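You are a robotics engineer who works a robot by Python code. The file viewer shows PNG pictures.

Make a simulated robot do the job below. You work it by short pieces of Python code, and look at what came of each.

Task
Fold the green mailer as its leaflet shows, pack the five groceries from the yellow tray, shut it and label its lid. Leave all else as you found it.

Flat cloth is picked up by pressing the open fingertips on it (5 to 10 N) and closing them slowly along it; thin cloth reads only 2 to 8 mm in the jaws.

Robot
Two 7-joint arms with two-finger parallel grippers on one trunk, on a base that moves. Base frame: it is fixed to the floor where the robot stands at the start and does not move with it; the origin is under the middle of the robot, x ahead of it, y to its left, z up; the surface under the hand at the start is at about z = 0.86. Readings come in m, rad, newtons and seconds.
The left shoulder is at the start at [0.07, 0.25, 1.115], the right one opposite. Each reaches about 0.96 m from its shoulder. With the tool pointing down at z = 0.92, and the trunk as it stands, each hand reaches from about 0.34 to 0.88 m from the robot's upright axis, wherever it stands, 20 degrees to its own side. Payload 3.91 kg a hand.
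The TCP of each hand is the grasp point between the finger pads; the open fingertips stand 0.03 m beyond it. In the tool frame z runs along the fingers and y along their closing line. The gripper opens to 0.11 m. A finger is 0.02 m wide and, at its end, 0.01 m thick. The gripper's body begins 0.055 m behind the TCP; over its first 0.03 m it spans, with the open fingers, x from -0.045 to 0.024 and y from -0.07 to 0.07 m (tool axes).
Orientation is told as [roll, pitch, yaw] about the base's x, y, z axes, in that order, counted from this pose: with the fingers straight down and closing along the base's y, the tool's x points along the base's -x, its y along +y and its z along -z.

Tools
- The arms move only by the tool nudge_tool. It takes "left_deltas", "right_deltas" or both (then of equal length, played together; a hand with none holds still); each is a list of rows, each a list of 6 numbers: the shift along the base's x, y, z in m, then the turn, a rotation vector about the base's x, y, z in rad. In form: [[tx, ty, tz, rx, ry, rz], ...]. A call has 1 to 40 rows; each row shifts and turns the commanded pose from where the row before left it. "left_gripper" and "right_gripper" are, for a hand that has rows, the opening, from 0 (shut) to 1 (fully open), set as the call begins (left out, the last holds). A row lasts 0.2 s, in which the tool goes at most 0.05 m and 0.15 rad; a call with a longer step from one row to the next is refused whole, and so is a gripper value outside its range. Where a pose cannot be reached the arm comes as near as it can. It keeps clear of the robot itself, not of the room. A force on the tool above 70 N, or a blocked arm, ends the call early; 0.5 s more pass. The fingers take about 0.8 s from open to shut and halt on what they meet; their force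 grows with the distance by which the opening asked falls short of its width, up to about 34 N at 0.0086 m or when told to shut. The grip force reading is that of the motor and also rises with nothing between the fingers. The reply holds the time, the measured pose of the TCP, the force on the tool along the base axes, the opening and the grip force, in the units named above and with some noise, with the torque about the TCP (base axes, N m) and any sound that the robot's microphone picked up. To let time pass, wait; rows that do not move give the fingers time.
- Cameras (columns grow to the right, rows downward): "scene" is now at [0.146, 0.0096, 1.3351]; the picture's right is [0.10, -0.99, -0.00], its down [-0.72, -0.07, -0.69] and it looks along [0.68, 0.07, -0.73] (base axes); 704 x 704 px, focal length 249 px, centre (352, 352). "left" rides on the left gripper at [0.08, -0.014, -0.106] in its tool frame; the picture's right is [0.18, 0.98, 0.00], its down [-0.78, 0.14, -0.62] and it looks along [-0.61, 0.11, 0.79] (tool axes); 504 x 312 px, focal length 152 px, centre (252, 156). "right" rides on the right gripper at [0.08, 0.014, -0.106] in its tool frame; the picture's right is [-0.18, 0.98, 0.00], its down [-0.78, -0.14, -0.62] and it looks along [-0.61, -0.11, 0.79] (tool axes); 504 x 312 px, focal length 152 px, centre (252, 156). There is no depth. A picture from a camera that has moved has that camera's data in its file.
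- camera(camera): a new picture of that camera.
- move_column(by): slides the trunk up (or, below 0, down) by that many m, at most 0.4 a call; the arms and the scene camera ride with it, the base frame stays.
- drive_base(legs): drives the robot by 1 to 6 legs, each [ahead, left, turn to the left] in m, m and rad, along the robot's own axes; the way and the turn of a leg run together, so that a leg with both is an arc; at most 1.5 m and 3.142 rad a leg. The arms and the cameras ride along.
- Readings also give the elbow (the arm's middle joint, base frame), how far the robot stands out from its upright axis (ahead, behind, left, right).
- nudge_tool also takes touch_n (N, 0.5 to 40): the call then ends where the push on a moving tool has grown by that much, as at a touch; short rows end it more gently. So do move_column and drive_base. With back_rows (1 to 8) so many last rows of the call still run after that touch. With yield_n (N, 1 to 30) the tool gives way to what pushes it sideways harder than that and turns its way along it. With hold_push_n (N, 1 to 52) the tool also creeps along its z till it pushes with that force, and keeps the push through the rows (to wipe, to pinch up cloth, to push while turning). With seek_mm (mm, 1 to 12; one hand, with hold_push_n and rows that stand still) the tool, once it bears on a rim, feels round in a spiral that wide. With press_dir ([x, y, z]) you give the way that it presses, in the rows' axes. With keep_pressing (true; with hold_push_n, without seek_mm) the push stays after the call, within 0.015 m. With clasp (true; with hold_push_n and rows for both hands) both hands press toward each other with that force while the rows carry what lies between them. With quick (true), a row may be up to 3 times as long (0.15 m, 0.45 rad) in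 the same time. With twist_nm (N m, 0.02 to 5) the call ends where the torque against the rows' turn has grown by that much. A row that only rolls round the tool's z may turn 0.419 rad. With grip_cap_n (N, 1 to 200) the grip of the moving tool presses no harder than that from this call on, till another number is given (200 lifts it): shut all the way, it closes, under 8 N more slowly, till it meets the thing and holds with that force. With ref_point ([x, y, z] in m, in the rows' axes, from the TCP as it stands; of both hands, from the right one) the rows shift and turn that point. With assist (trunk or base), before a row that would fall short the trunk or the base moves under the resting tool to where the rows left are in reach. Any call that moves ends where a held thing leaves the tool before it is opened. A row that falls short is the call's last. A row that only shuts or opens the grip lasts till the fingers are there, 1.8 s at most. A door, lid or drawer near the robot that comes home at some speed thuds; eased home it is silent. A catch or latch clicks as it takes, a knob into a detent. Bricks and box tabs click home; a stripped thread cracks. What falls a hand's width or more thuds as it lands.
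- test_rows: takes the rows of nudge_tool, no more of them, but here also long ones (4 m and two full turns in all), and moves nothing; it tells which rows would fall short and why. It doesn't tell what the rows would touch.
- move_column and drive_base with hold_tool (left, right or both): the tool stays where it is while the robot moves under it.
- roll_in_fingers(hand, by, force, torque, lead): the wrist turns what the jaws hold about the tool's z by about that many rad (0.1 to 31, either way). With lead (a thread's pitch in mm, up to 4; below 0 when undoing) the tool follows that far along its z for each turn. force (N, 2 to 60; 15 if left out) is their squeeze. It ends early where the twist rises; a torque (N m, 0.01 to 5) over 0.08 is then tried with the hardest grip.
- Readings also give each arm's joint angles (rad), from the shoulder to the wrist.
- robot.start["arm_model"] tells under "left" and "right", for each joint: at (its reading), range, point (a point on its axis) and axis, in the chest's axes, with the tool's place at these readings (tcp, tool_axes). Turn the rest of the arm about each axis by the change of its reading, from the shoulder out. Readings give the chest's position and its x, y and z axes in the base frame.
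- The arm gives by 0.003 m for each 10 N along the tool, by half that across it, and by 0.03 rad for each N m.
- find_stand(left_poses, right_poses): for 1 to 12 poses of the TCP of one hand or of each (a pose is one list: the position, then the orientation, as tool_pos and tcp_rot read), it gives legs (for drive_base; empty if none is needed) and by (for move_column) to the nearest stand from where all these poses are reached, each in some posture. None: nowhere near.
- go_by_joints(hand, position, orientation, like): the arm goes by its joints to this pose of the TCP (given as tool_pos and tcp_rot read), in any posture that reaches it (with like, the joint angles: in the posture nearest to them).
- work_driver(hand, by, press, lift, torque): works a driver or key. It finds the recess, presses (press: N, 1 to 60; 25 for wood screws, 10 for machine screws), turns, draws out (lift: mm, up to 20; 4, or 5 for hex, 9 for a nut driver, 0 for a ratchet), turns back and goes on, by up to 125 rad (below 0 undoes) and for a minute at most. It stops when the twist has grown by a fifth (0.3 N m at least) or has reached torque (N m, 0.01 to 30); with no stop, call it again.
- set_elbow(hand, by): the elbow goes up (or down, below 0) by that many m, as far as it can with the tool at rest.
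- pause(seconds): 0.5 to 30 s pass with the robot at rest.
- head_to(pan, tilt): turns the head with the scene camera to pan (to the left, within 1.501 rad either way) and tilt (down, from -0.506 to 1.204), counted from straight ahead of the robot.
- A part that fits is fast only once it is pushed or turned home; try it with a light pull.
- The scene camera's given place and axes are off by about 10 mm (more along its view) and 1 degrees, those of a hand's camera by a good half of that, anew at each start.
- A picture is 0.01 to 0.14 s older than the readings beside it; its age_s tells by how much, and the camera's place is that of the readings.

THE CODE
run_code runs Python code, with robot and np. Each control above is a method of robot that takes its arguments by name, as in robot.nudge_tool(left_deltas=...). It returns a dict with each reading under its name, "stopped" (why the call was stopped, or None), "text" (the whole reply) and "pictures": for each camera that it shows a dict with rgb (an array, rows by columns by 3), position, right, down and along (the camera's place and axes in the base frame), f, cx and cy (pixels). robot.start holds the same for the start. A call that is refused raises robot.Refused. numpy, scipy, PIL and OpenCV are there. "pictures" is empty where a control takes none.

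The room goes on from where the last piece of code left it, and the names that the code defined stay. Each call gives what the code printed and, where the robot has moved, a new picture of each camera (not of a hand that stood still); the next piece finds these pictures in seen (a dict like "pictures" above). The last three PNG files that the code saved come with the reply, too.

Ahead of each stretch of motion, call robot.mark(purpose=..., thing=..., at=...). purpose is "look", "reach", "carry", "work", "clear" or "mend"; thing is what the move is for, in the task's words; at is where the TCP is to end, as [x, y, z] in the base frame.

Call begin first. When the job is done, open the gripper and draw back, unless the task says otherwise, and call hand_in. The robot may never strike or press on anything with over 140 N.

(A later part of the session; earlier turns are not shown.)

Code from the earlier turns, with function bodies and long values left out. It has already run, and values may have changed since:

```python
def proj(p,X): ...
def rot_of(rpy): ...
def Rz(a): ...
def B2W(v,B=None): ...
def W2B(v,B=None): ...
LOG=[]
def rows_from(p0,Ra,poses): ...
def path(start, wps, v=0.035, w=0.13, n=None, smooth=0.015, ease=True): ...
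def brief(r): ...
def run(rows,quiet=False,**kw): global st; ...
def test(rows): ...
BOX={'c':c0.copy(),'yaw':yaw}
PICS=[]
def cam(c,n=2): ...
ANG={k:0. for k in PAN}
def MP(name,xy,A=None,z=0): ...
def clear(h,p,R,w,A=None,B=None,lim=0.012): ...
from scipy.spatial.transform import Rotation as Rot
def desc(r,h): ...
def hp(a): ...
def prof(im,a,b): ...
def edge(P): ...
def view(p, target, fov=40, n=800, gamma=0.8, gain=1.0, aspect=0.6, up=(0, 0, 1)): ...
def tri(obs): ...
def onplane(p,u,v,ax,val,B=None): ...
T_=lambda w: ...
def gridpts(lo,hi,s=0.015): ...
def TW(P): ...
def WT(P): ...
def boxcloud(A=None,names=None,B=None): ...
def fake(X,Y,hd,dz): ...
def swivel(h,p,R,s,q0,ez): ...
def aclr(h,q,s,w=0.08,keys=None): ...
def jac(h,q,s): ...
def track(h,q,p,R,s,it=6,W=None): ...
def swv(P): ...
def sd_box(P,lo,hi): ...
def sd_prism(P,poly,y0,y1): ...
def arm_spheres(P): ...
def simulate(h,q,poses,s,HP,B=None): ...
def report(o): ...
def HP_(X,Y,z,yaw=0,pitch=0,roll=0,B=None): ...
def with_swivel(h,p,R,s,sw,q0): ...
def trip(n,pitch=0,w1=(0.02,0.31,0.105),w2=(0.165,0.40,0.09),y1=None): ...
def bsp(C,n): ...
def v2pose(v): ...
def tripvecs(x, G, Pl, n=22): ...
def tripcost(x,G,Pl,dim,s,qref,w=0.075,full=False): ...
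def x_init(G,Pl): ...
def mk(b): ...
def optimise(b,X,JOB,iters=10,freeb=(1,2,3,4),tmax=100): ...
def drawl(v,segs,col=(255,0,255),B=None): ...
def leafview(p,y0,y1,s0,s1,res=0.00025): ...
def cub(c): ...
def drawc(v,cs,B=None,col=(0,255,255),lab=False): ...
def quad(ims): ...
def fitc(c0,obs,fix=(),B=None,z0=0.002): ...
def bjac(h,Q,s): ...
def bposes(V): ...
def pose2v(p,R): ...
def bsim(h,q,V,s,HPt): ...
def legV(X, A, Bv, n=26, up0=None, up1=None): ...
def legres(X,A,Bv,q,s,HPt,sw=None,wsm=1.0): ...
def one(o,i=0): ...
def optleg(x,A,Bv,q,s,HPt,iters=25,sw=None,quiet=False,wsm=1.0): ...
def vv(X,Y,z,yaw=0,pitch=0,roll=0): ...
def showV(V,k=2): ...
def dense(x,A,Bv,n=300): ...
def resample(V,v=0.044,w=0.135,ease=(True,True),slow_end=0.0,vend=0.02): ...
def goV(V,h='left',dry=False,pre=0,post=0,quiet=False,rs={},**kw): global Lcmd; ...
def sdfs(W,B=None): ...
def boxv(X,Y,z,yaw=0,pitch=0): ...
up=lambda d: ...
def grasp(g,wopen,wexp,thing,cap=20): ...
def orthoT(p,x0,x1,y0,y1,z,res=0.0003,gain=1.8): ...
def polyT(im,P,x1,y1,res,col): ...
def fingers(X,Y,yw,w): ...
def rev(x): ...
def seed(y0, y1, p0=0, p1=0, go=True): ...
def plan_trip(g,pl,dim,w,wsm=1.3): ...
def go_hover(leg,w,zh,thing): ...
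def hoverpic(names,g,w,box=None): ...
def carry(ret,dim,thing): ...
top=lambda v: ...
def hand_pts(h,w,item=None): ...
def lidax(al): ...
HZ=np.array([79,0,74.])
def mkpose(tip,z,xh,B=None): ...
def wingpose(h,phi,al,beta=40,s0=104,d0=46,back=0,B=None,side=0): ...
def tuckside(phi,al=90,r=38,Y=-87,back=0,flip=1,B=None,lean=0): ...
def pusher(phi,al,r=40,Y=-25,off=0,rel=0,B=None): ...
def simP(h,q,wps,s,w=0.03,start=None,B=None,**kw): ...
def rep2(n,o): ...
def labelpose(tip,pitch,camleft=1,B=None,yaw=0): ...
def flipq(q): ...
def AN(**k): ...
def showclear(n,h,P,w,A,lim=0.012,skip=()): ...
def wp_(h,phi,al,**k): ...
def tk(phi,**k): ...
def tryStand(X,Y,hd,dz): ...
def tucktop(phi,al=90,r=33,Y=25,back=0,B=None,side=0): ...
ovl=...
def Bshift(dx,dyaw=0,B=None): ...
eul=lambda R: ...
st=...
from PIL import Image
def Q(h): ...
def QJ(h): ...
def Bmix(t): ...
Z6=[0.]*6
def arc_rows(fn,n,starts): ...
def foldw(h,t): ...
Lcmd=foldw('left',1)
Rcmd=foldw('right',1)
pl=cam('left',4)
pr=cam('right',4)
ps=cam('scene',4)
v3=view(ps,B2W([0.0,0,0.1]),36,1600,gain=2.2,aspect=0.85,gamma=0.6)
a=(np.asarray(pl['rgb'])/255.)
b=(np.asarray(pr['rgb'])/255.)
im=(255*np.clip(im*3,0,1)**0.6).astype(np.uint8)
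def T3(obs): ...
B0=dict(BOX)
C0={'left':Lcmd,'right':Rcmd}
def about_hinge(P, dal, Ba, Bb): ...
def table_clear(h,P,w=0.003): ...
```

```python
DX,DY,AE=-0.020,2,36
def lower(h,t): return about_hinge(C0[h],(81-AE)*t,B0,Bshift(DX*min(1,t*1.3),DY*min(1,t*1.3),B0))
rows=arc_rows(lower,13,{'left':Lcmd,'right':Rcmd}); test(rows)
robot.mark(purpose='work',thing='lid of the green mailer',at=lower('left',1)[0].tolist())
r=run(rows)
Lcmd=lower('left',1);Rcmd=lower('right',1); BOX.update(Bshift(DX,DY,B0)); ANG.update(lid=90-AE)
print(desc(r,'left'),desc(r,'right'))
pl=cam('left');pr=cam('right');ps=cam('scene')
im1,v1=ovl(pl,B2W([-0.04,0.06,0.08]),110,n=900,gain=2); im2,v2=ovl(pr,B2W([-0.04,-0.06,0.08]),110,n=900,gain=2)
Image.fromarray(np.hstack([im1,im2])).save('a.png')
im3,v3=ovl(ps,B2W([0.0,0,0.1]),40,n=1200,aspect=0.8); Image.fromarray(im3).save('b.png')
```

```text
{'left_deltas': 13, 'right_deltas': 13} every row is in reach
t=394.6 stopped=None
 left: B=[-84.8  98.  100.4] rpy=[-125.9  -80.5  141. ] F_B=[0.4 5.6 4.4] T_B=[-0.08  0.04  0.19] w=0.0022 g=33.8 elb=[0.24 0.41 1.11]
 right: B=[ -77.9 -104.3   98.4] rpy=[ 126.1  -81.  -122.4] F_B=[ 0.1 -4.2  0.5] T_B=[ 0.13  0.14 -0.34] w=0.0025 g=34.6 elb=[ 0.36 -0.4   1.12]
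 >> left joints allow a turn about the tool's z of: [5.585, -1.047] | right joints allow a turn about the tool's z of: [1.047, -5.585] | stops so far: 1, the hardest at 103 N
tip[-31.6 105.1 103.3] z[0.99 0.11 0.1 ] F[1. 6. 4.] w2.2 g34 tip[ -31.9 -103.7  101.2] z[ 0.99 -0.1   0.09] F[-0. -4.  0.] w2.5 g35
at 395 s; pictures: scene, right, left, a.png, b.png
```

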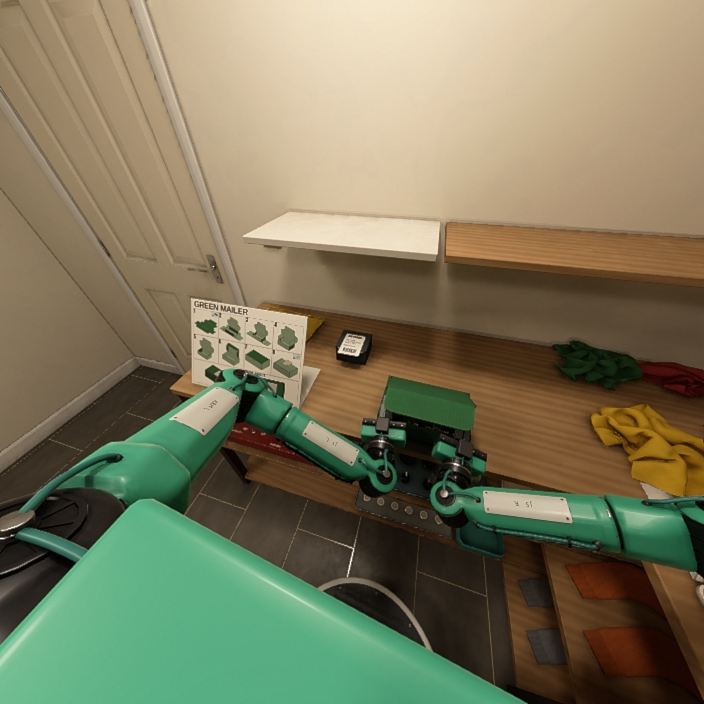

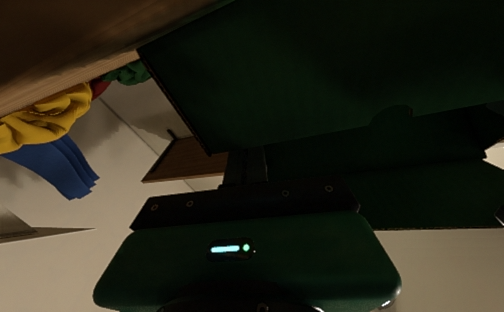

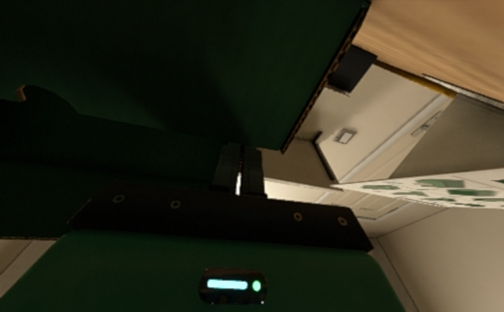

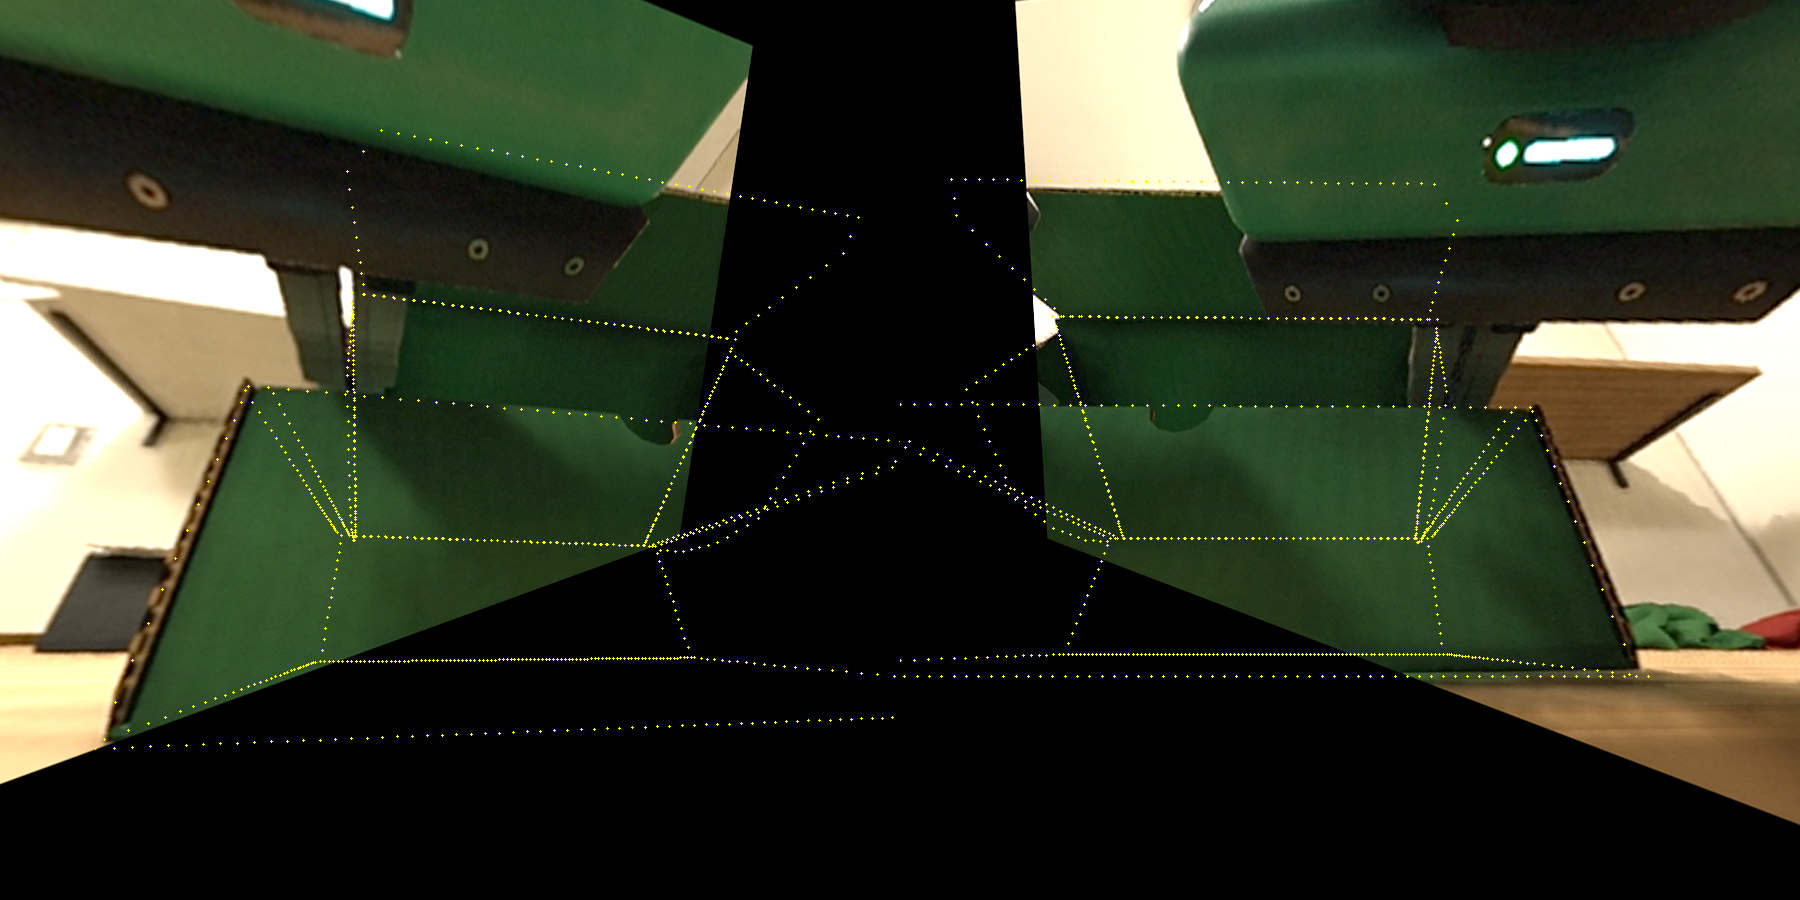

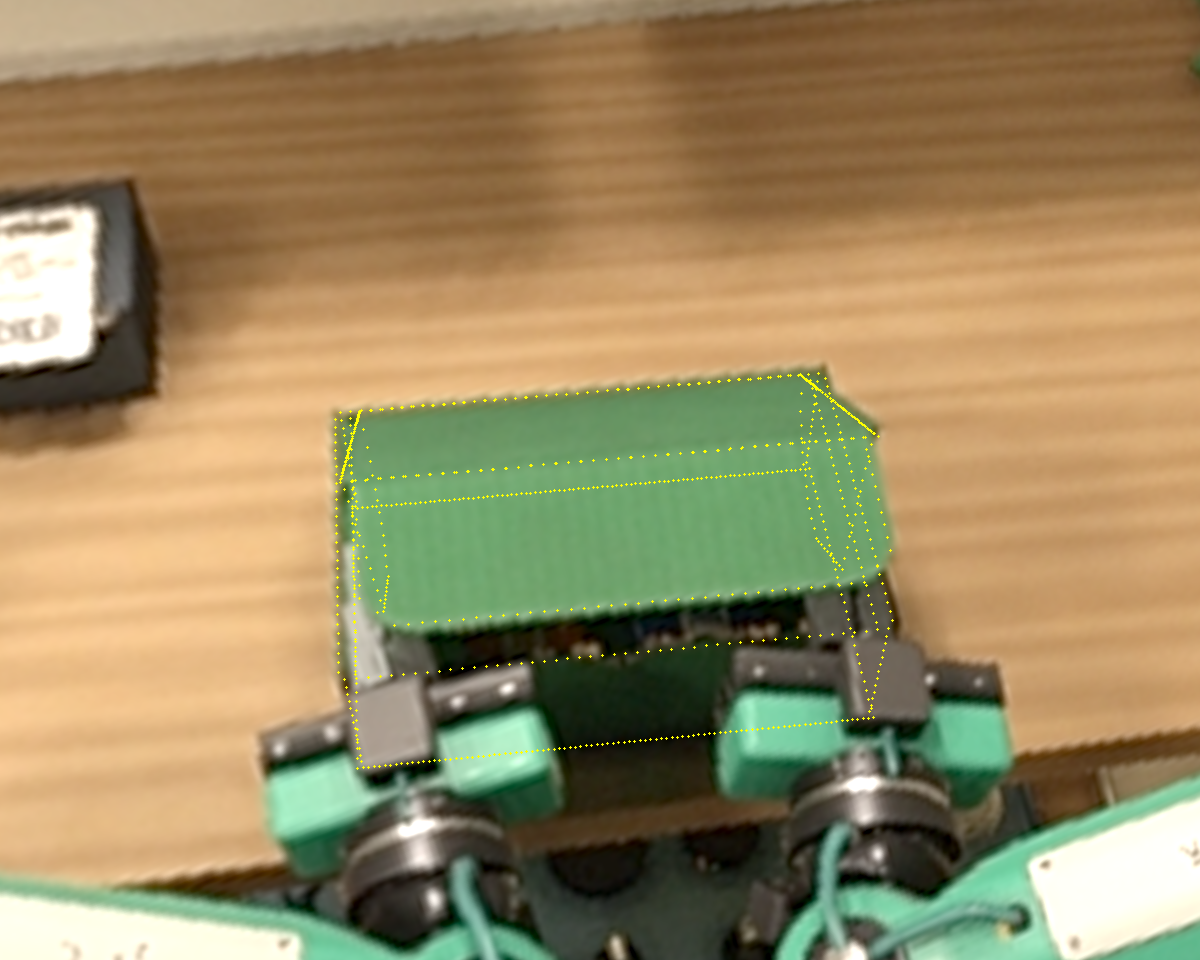

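```python
r=robot.pause(seconds=0.6); st=r; brief(r)
def hinge_moment(r,hs=('left','right')):
    M=0
    for h in hs:
        p=W2B(np.array(r[h+'_tool_pos']))-HZ/1000; F=Rz(-BOX['yaw'])@np.array(r[h+'_ft_force']); T=Rz(-BOX['yaw'])@np.array(r[h+'_torque'])
        m=(np.cross(p,F)+T)[1]; print(h,round(m,3)); M+=m
    return M
print(hinge_moment(r))
pl=cam('left',4);pr=cam('right',4)
v1=view(pl,B2W([-0.05,0.1,0.09]),60,900,gain=4,aspect=1,gamma=0.6); v2=view(pr,B2W([-0.05,-0.1,0.09]),60,900,gain=4,aspect=1,gamma=0.6)
Image.fromarray(np.hstack([v1['rgb'],v2['rgb']])).save('a.png')
ps=cam('scene',4); v3=view(ps,B2W([-0.02,0,0.1]),30,1600,gain=2.2,aspect=0.7,gamma=0.6); Image.fromarray(v3['rgb']).save('b.png')
```

```text
t=395.2 stopped=None
 left: B=[-61.4 101.9 100.2] rpy=[-126.1  -80.6  141.3] F_B=[-0.7  4.8  3.6] T_B=[-0.08  0.04  0.22] w=0.0022 g=34.1 elb=[0.24 0.41 1.11]
 right: B=[ -61.9 -100.6   98.2] rpy=[ 125.7  -80.7 -122.2] F_B=[-0.4 -5.3 -0.2] T_B=[ 0.09  0.11 -0.35] w=0.0025 g=34.4 elb=[ 0.36 -0.4   1.13]
 >> stops so far: 1, the hardest at 103 N
left 0.531
right 0.07
0.6005130149499027
at 395 s; pictures: scene, a.png, b.png
```

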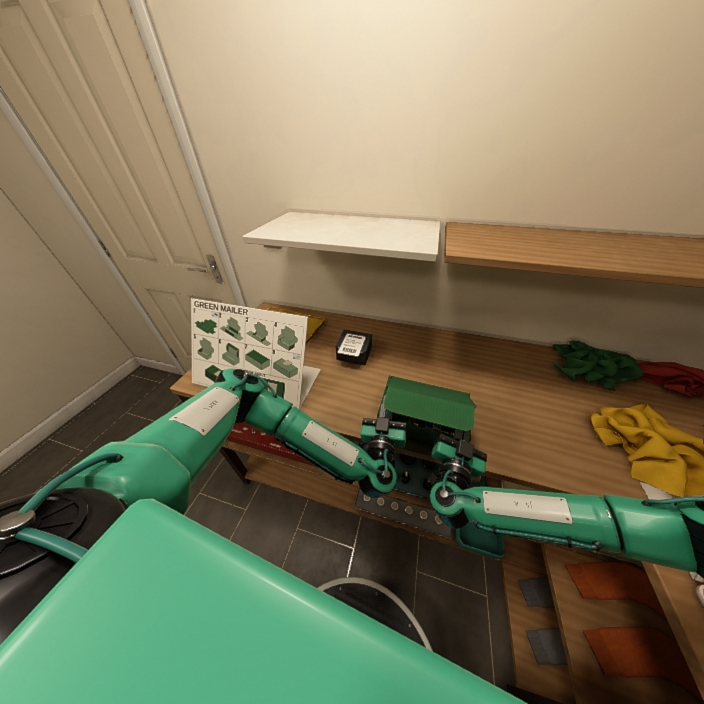

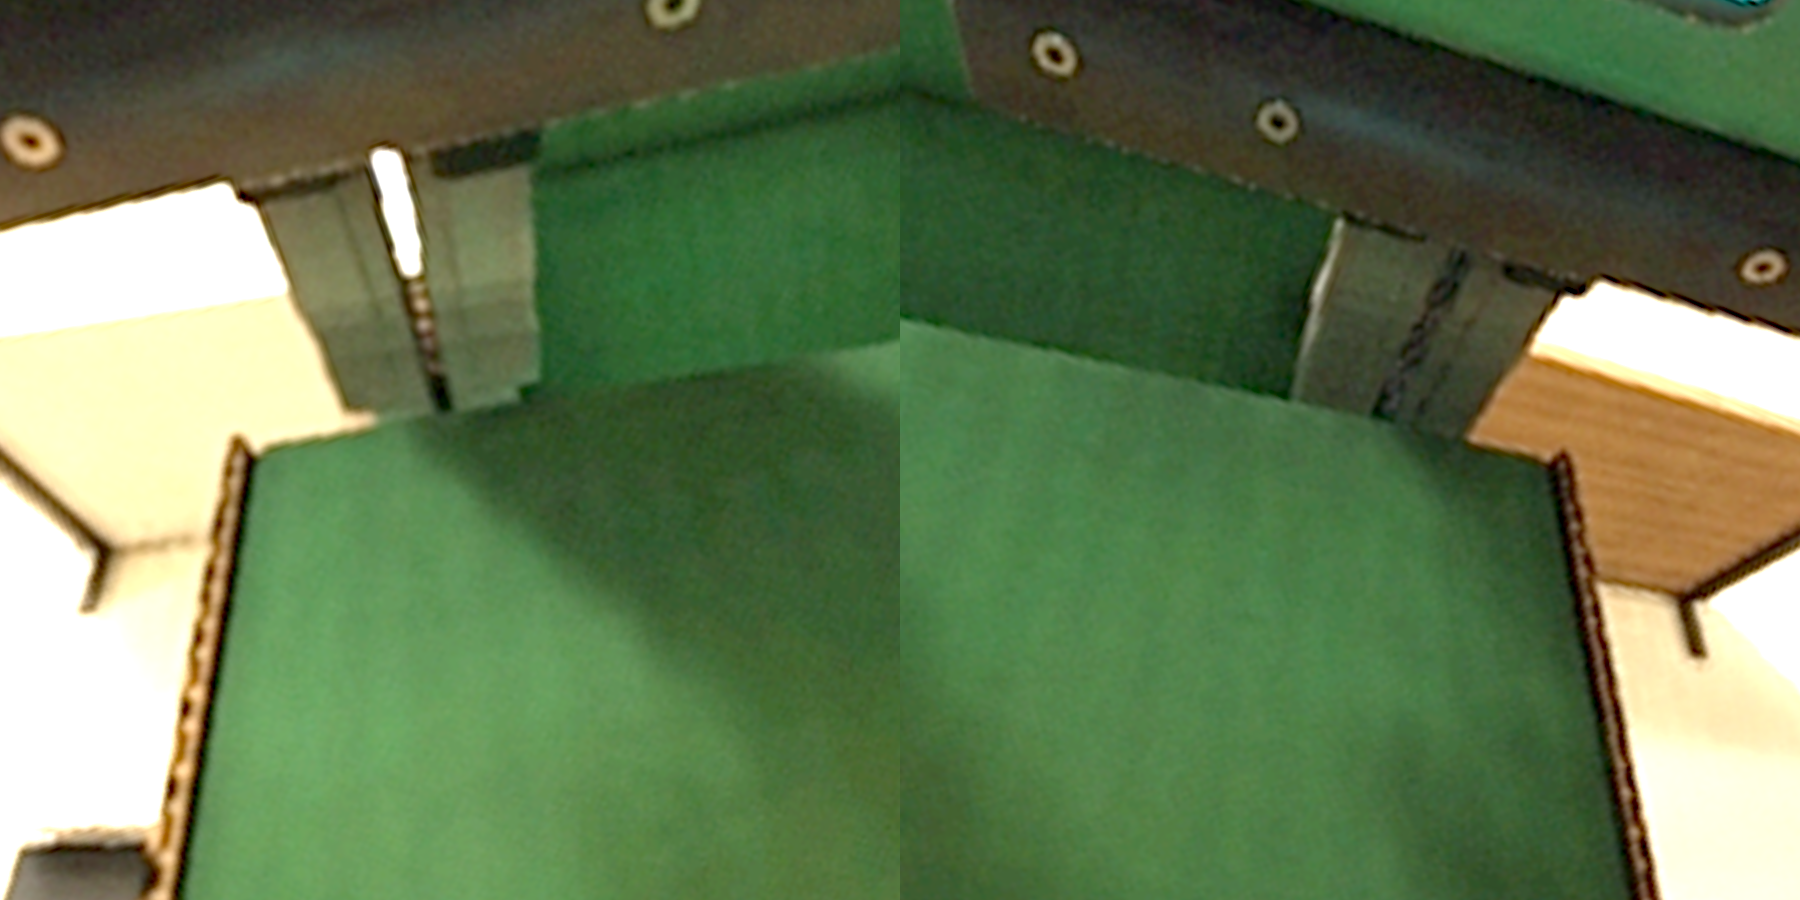

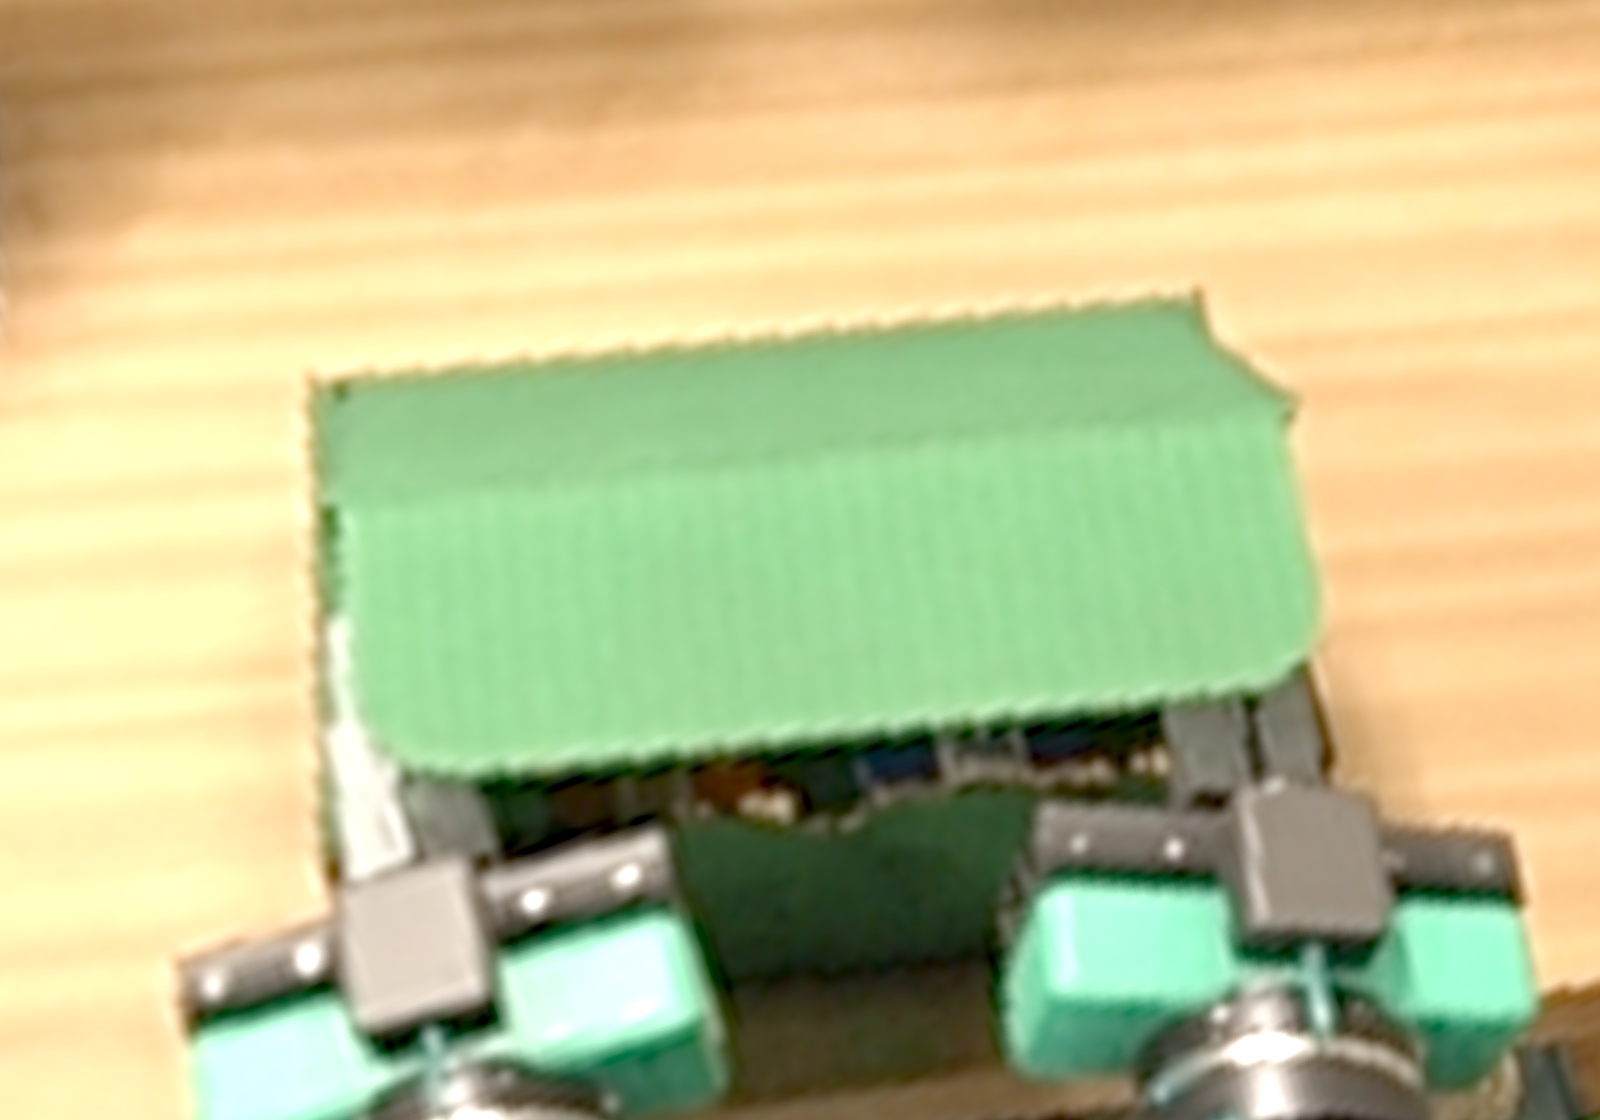

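```python
prs=[p for p in PICS if p['name']=='right']; pls=[p for p in PICS if p['name']=='left']
print([p['t'] for p in prs[-8:]])
p392=[p for p in prs if abs(p['t']-391.5)<0.2][-1]
for z in (0.055,0.06,0.065): print(z,(onplane(p392,745/3,102/3,2,z,B0)*1000).round(1),(onplane(p392,697/3,1/3,2,z,B0)*1000).round(1))
p386=[p for p in prs if abs(p['t']-387.7)<0.2][-1]; l386=[p for p in pls if abs(p['t']-387.7)<0.2][-1]
va=view(p386,B2W([0,-0.04,0.05],B0),50,900,gain=2,aspect=1); vb=view(l386,B2W([0,-0.04,0.05],B0),40,900,gain=2,aspect=1)
Image.fromarray(np.hstack([va['rgb'],vb['rgb']])).save('a.png')
# force readings of the unloaded hands against tool pitch, from the log
for h in('left','right'):
    out=[]
    for r in LOG[-200:]:
        z=rot_of(r[h+'_tcp_rot'])[:,2]; F=np.array(r[h+'_ft_force'])
        if -z[2]<0.75 and r[h+'_finger_force']<1: out.append((r['t'],round(float(np.degrees(np.arcsin(-z[2])))),F.round(1).tolist(),np.round(r[h+'_torque'],2).tolist()))
    print(h,out[-14:])
```

```text
[384.5, 384.5, 386.4, 387.7, 391.5, 391.5, 394.6, 395.2]
0.055 [ 24.3 -83.9  55. ] [-15.1 -86.2  55. ]
0.06 [ 18.5 -82.9  60. ] [-19.5 -85.2  60. ]
0.065 [ 12.7 -81.9  65. ] [-23.9 -84.2  65. ]
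left [(183.7, 32, [0.9, 1.1, -1.1], [0.0, -0.01, 0.02]), (185.2, 27, [-0.2, 0.1, -0.1], [-0.05, 0.01, 0.03]), (208.4, 32, [0.3, -0.7, -0.4], [-0.02, 0.0, 0.0]), (386.4, 48, [0.0, -0.8, -0.5], [0.0, 0.0, -0.04])]
right [(384.5, 46, [0.5, 0.1, -0.4], [-0.03, -0.02, 0.0]), (386.4, 48, [0.3, 0.1, 0.5], [0.0, 0.02, 0.0])]
at 395 s; pictures: a.png
```

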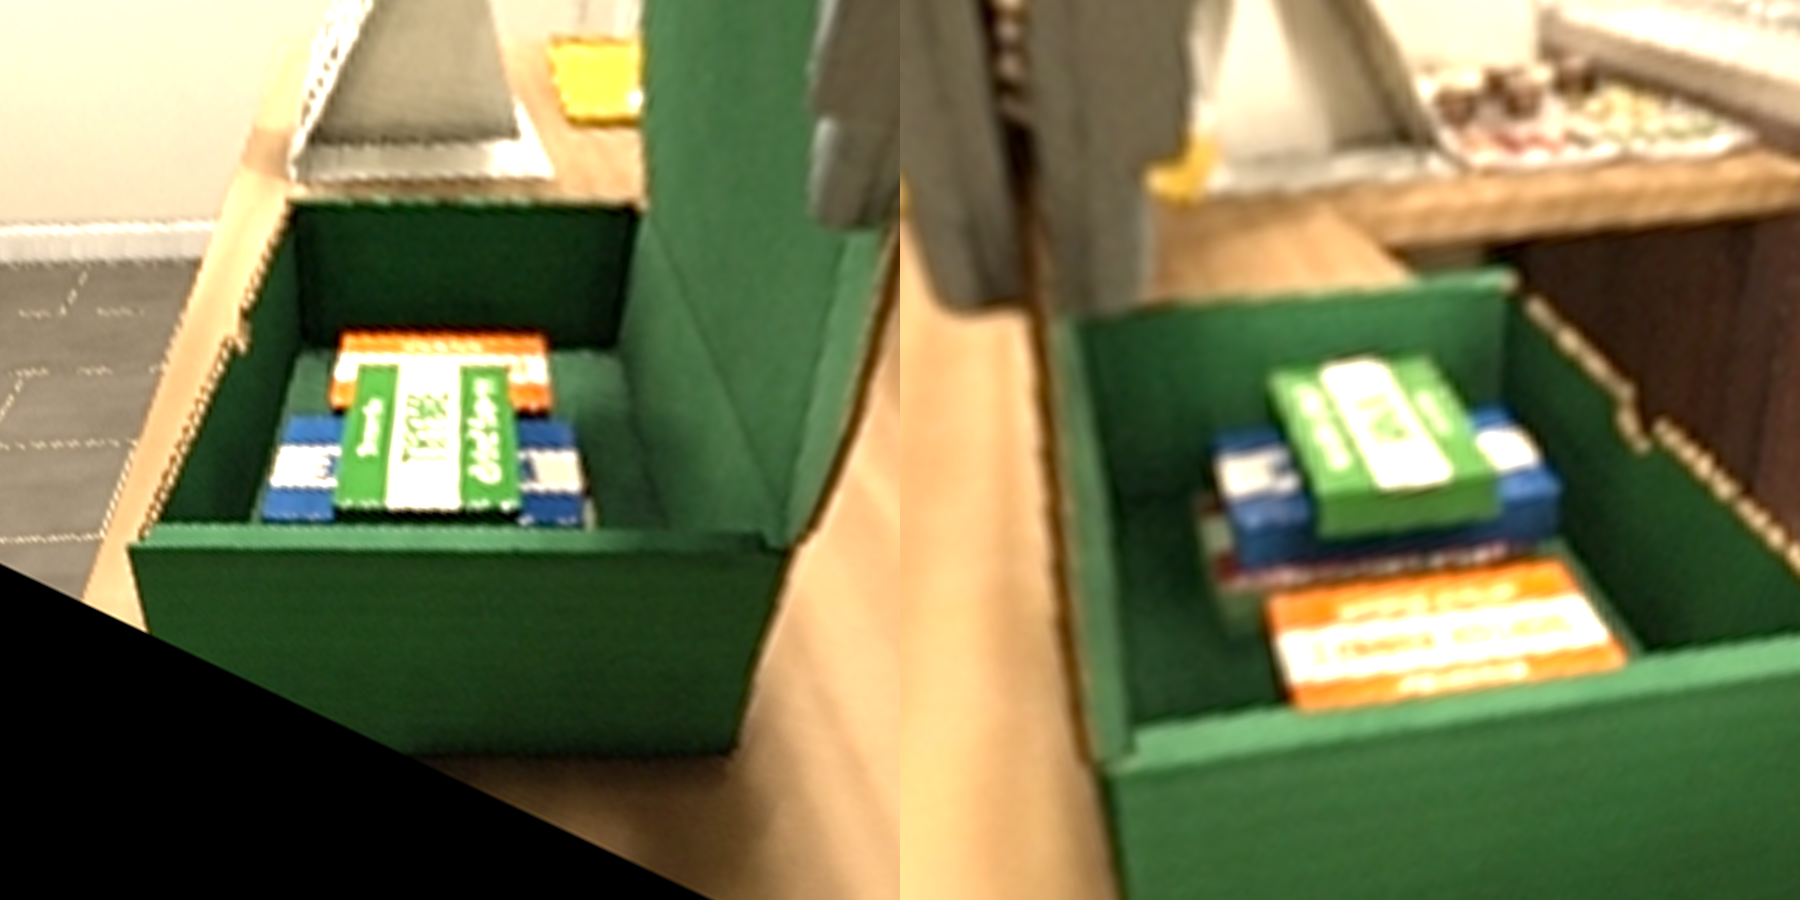

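```python
from scipy.optimize import brentq
def vgeo(al,phi,w,e,gap=0):
    es,ed=lidax(al); f=np.radians(phi); et=es*np.cos(f)+ed*np.sin(f); nt=es*np.sin(f)-ed*np.cos(f)
    E=HZ+155*es; c=np.array([np.sin(np.radians(e)),0,np.cos(np.radians(e))])
    Lf=lambda r:E+r*et+1.5*nt
    r=brentq(lambda r:(Lf(r)+w*c-E)@(-ed)-1.5-gap,0,200); L=Lf(r); U=L+w*c
    return L,U,r,-(U-E)@es
def hp(tip,e,rho=-90,psi=0,B=None):
    # hand pointing along +X, pitched down by e, camera rolled by rho from below (-90: to the right, +90: to the left)
    a=np.radians(e); z=np.array([np.cos(a),0,-np.sin(a)]); x0=np.array([-np.sin(a),0,-np.cos(a)])
    x=Rot.from_rotvec(z*np.radians(rho)).as_matrix()@x0; M=Rz(np.radians(psi))
    return mkpose(np.array(tip,float),M@z,M@x,B)
def vb(al,phi,w=44,e=60,Y=0,gap=0,B=None,off=(0,0,0)):
    L,U,r,a=vgeo(al,phi,w,e,gap); return hp((L+U)/2+[0,Y,0]+np.array(off),e,B=B)
for al,ph in((36,78),(36,85),(33,95),(30,105),(27,111),(25,111),(21,109),(17,106)):
    L,U,r_,a_=vgeo(al,ph,44,60); T=MP('tuck',(375,0),AN(lid=90-al,tuck=ph))*1000
    print(al,ph,L.round(1),U.round(1),round(r_,1),round(a_,1),'tuck tip',T.round(1))
def body_pts(h,q,P,w):
    _,_,J,_=jac(h,q,st); C,r=arm_spheres(J); H=hand_pts(h,w)@P[1].T+P[0]
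    return np.vstack([C,H]),np.r_[r,np.zeros(len(H))]
from scipy.spatial.distance import cdist
def full_check(h,poses,w,other,A=None,q=None,skip=(),B=None,lim=0.015):
    q=QJ(h) if q is None else q
    o=simulate(h,q,poses,st,hand_pts(h,w),B); o['c'].pop('arm:lid'); o['c'].pop('hand:lid')
    o['swd']=np.linalg.norm(o['P'][:,5]-o['P'][:,1],axis=1); rep2(h,o)
    oh='left' if h=='right' else 'right'
    Wo,ro=body_pts(oh,*other)
    dd=[];tc=[];cl={}
    for i,(P,qq) in enumerate(zip(poses,o['q'])):
        W,r=body_pts(h,qq,P,w); dd.append((cdist(W,Wo)-r[:,None]-ro[None]).min()); tc.append((sd_box(WT(W),(-0.174,-0.9,-0.035),(0.43,0.9,-0.001))-r).min())
        for k,v in clear(h,*P,w,A=(A(i) if callable(A) else A),B=B,lim=lim).items():
            if k.split(':')[1] not in skip and v<cl.get(k,(99,0))[0]: cl[k]=(v,i)
    print('   other arm',round(min(dd)*1000),'@',int(np.argmin(dd)),'table',round(min(tc)*1000),'@',int(np.argmin(tc)),cl)
    return o
ANG.update(tuck=47)
pR,RR_=Rcmd
ex=Rz(BOX['yaw'])@[1,0,0]
wpsR=[(pR-0.05*ex+[0,0,0.003],RR_),hp((-125,-98,118),8,-8,-3),hp((-138,-85,160),30,-40,0),hp((-115,-50,190),52,-75),hp((-80,-8,188),60,-90),hp((-68,0,176),60,-90)]
posesR=path(Rcmd,wpsR); print(len(posesR))
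o=full_check('right',posesR,0.044,(QJ('left'),Lcmd,0.003),A=AN(wR=89))
print(np.abs(np.diff(o['q'],axis=0)).max(0).round(2))
```

```text
36 78 [-77.    0.  139.5] [-38.9   0.  161.5] 39.9 8.1 tuck tip [-95.1   0.  121.8]
36 85 [-73.1   0.  136.7] [-35.    0.  158.7] 39.0 13.0 tuck tip [-89.3   0.  116. ]
33 95 [-70.    0.  125.8] [-31.9   0.  147.8] 37.7 21.8 tuck tip [-81.6   0.  100.7]
30 105 [-66.4   0.  115.7] [-28.3   0.  137.7] 37.5 30.3 tuck tip [-71.8   0.   88.1]
27 111 [-64.5   0.  107.4] [-26.4   0.  129.4] 37.3 35.9 tuck tip [-65.4   0.   79. ]
25 111 [-65.5   0.  103.3] [-27.4   0.  125.3] 36.4 36.9 tuck tip [-65.5   0.   73.9]
21 109 [-68.4   0.   95.6] [-30.3   0.  117.6] 34.1 37.4 tuck tip [-67.5   0.   63.9]
17 106 [-71.3   0.   87.9] [-33.2   0.  109.9] 31.5 37.2 tuck tip [-69.9   0.   53.6]
19
  right      swd 0.33-0.50 q [ 1.7  0.3 -2.   2.   1.  -1.3  0.2]  | lim 0.16 j 4 err 0.0 swivel -86 -71 elbow z 0.26 0.51 n 19
   other arm 29 @ 18 table 46 @ 0 {'F-:F': (13, 0), 'F-:eFR': (15, 0), 'f-:wR': (10, 0), 'f-:sR': (14, 0), 'F-:sR': (12, 0), 'f-:pR': (14, 0), 'F-:pR': (13, 0), 'F-:iR': (14, 0), 'f+:tuck': (3, 18)}
[0.06 0.05 0.02 0.1  0.14 0.07 0.17]
at 395 s; pictures: none, as the robot has not moved
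```

```python
YV=-3
wpsR=[(pR-0.05*ex+[0,0,0.003],RR_),hp((-122,-98,118),8,-8,-3),hp((-134,-85,160),30,-40,0),hp((-112,-52,192),52,-75),hp((-82,-10,195),60,-90),hp((-70,YV,183),60,-90)]
posesR=path(Rcmd,wpsR); print(len(posesR))
o=full_check('right',posesR,0.044,(QJ('left'),Lcmd,0.003),A=AN(wR=89),lim=0.02)
qh=o['q'][-1]
P1=vb(36,79,Y=YV)
o2=full_check('right',path(posesR[-1],[P1],n=5),0.044,(QJ('left'),Lcmd,0.003),A=AN(wR=89),q=qh,skip=('tuck','lid'))
Wl,rl=body_pts('left',QJ('left'),Lcmd,0.003); Wr,rr=body_pts('right',o2['q'][-1],P1,0.044); D=cdist(Wr,Wl)-rr[:,None]-rl[None]; i,j=np.unravel_index(D.argmin(),D.shape)
print((W2B(Wr[i])*1000).round(),(W2B(Wl[j])*1000).round(),rr[i],rl[j],(Wl[j]-Lcmd[0])@Lcmd[1])
for ph in(47,55,65,79): print(ph,{k:v for k,v in clear('left',*Lcmd,0.044,A=AN(tuck=ph),lim=0.025).items() if 'tuck' in k})
rows={'right_deltas':[Z6]+rows_from(*Rcmd,posesR+path(posesR[-1],[P1],n=3))}; test(rows)
```

```text
19
  right      swd 0.34-0.50 q [ 1.8  0.3 -2.   2.   1.1 -1.3  0.2]  | lim 0.17 j 4 err 0.0 swivel -86 -70 elbow z 0.26 0.51 n 19
   other arm 33 @ 0 table 46 @ 0 {'f-:F': (16, 0), 'F+:F': (19, 0), 'F-:F': (13, 0), 'body:tuck': (20, 0), 'f-:eFR': (17, 0), 'F-:eFR': (15, 0), 'f-:wR': (10, 0), 'F-:wR': (16, 0), 'f-:sR': (14, 0), 'F-:sR': (12, 0), 'f-:pR': (14, 0), 'F-:pR': (13, 0), 'f-:iR': (16, 0), 'F-:iR': (14, 0), 'f-:tuck': (18, 7), 'f+:tuck': (10, 18)}
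  right      swd 0.46-0.48 q [ 1.7  0.3 -2.   1.9  1.  -1.2  0.2]  | lim 0.55 j 4 err 0.0 swivel -70 -70 elbow z 0.49 0.51 n 5
   other arm 24 @ 4 table 135 @ 4 {}
[-103.    8.  153.] [-112.   30.  148.] 0.0 0.0 [-0.045 -0.072 -0.055]
47 {'body:tuck': 6}
55 {'body:tuck': 4}
65 {'F-:tuck': 23, 'body:tuck': 7}
79 {'F-:tuck': 9, 'body:tuck': 15}
{'right_deltas': 23} every row is in reach
at 395 s; pictures: scene
```

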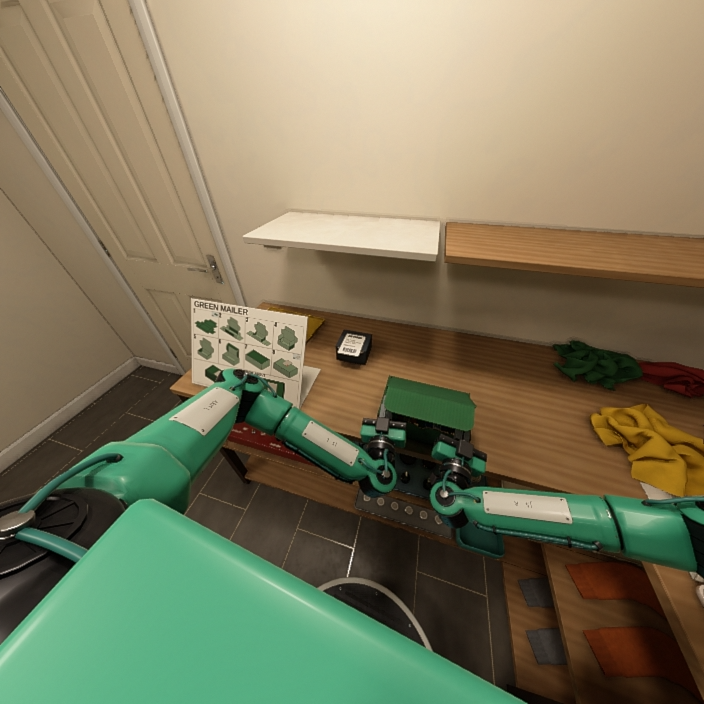

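```python
rows={'right_deltas':[Z6]+rows_from(*Rcmd,posesR)}
robot.mark(purpose='reach',thing='tuck flap of the green mailer',at=posesR[-1][0].tolist())
r=run(rows,right_gripper=0.40); Rcmd=posesR[-1]; ANG.update(wR=89)
print(desc(r,'left'),desc(r,'right')); print(hinge_moment(r,('left',)))
pr=cam('right',3);ps=cam('scene')
im2,v2=ovl(pr,B2W([-0.03,0,0.12]),100,n=1100,gain=1.8)
Image.fromarray(im2).save('a.png')
im3,v3=ovl(ps,B2W([0.0,0,0.1]),40,n=1200,aspect=0.8); Image.fromarray(im3).save('b.png')
```

```text
t=400.5 stopped=None
 left: B=[-62.1 100.  100.9] rpy=[-129.1  -80.8  143.9] F_B=[-1.2  0.4  1.8] T_B=[ 0.06 -0.13  0.  ] w=0.0019 g=34.5 elb=[0.24 0.41 1.1 ]
 right: B=[-85.   -2.4 208.1] rpy=[-29.8   0.   99.5] F_B=[-1.   1.1  0.2] T_B=[ 0.    0.   -0.01] w=0.044 g=0.0 elb=[ 0.42 -0.35  1.33]
 >> right joints allow a turn about the tool's z of: [3.665, -3.491] | stops so far: 1, the hardest at 103 N
tip[-32.5 103.1 104. ] z[0.99 0.1  0.1 ] F[-1.  0.  2.] w1.9 g34 tip[-70.1  -2.4 182.1] z[ 0.5   0.   -0.87] F[-1.  1.  0.] w44.0 g0
left 0.092
0.09159339570249286
at 401 s; pictures: scene, right, a.png, b.png
```

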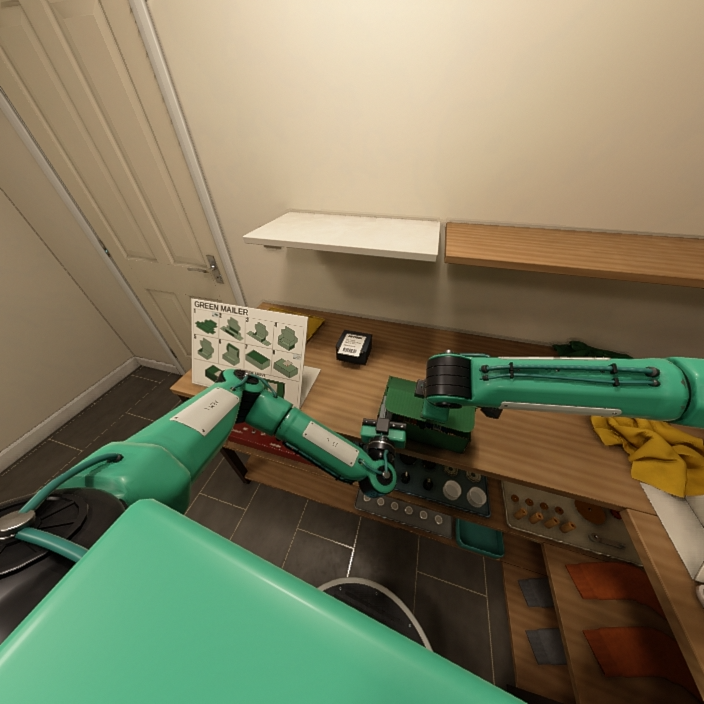

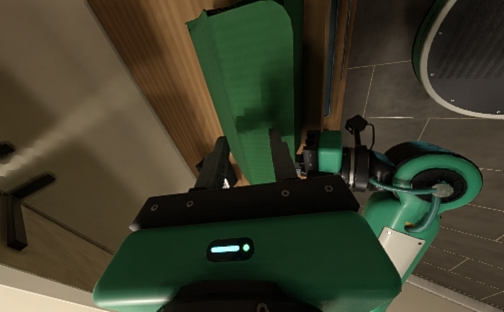

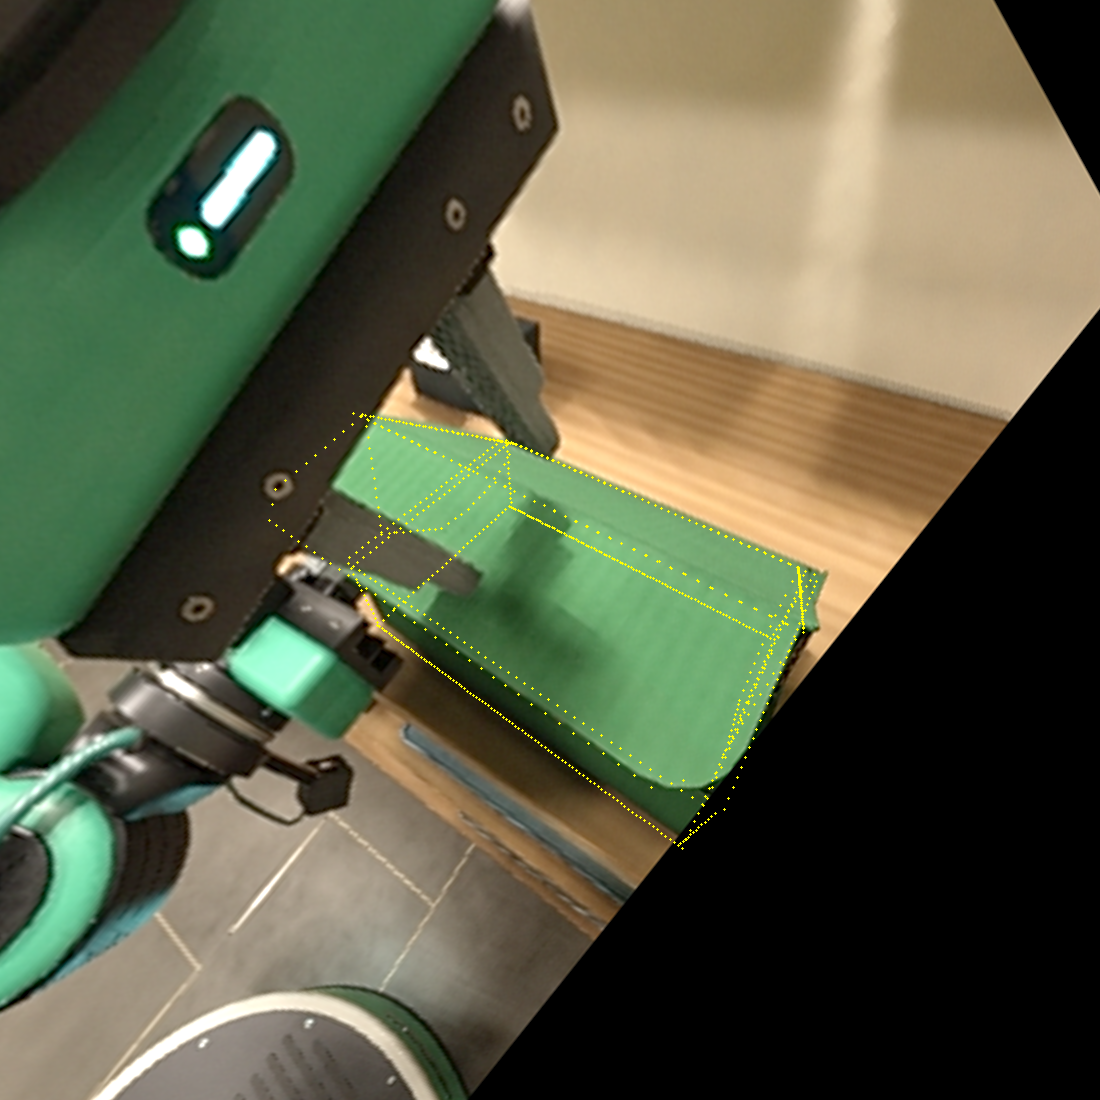

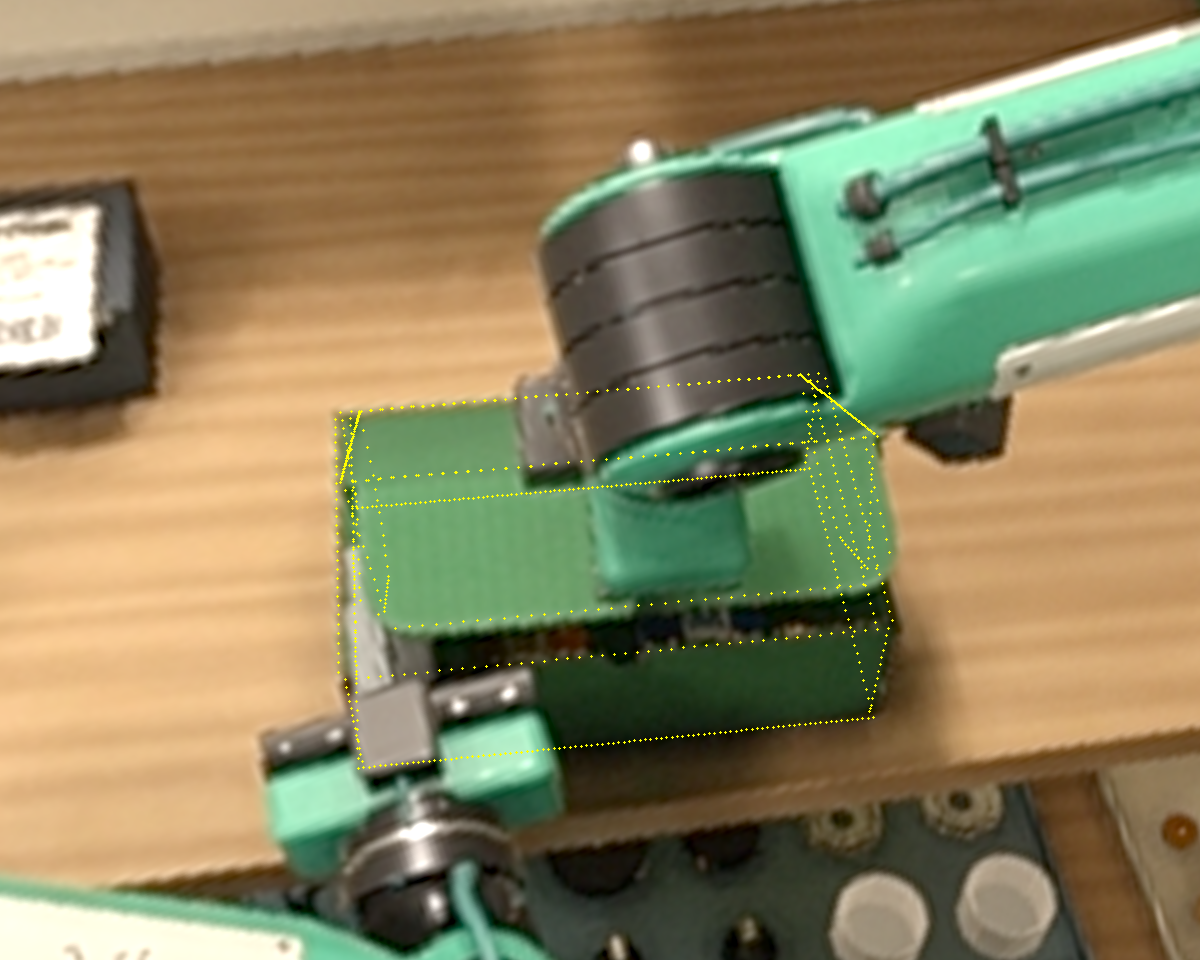

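```python
BOX['c']=BOX['c']+Rz(BOX['yaw'])@[0,-0.002,0]; YV=-1
P1=vb(36,79,Y=YV,gap=0.5)
robot.mark(purpose='work',thing='tuck flap of the green mailer',at=P1[0].tolist())
rows={'right_deltas':rows_from(*Rcmd,path(Rcmd,[P1],n=5))}
r=run(rows); Rcmd=P1; ANG.update(tuck=79)
print(desc(r,'left'),desc(r,'right')); print(hinge_moment(r))
pr=cam('right',3);pl=cam('left',3)
im2,v2=ovl(pr,B2W([-0.03,-0.02,0.12]),100,n=950,gain=1.8); im1,v1=ovl(pl,B2W([-0.06,0.05,0.10]),110,n=950,gain=2.5)
Image.fromarray(np.hstack([im1,im2])).save('a.png')
```

```text
t=401.9 stopped=None
 left: B=[-60.4 103.1  99.9] rpy=[-129.5  -80.7  144.7] F_B=[-0.3 -0.4 -1.1] T_B=[ 0.09 -0.16  0.  ] w=0.0019 g=34.1 elb=[0.24 0.41 1.1 ]
 right: B=[-73.7  -0.9 179.6] rpy=[-30.    0.1  99.5] F_B=[-3.4 -0.9  5.4] T_B=[ 0.03 -0.04  0.01] w=0.0446 g=2.6 elb=[ 0.42 -0.35  1.31]
 >> right joints allow a turn about the tool's z of: [4.014, -3.491] | stops so far: 1, the hardest at 103 N
tip[-30.7 106.3 103. ] z[0.99 0.11 0.1 ] F[-0. -0. -1.] w1.9 g34 tip[-58.7  -0.9 153.7] z[ 0.5   0.   -0.87] F[-3. -1.  5.] w44.6 g3
left -0.316
right 0.431
0.11463025038348945
at 402 s; pictures: scene, right, a.png
```

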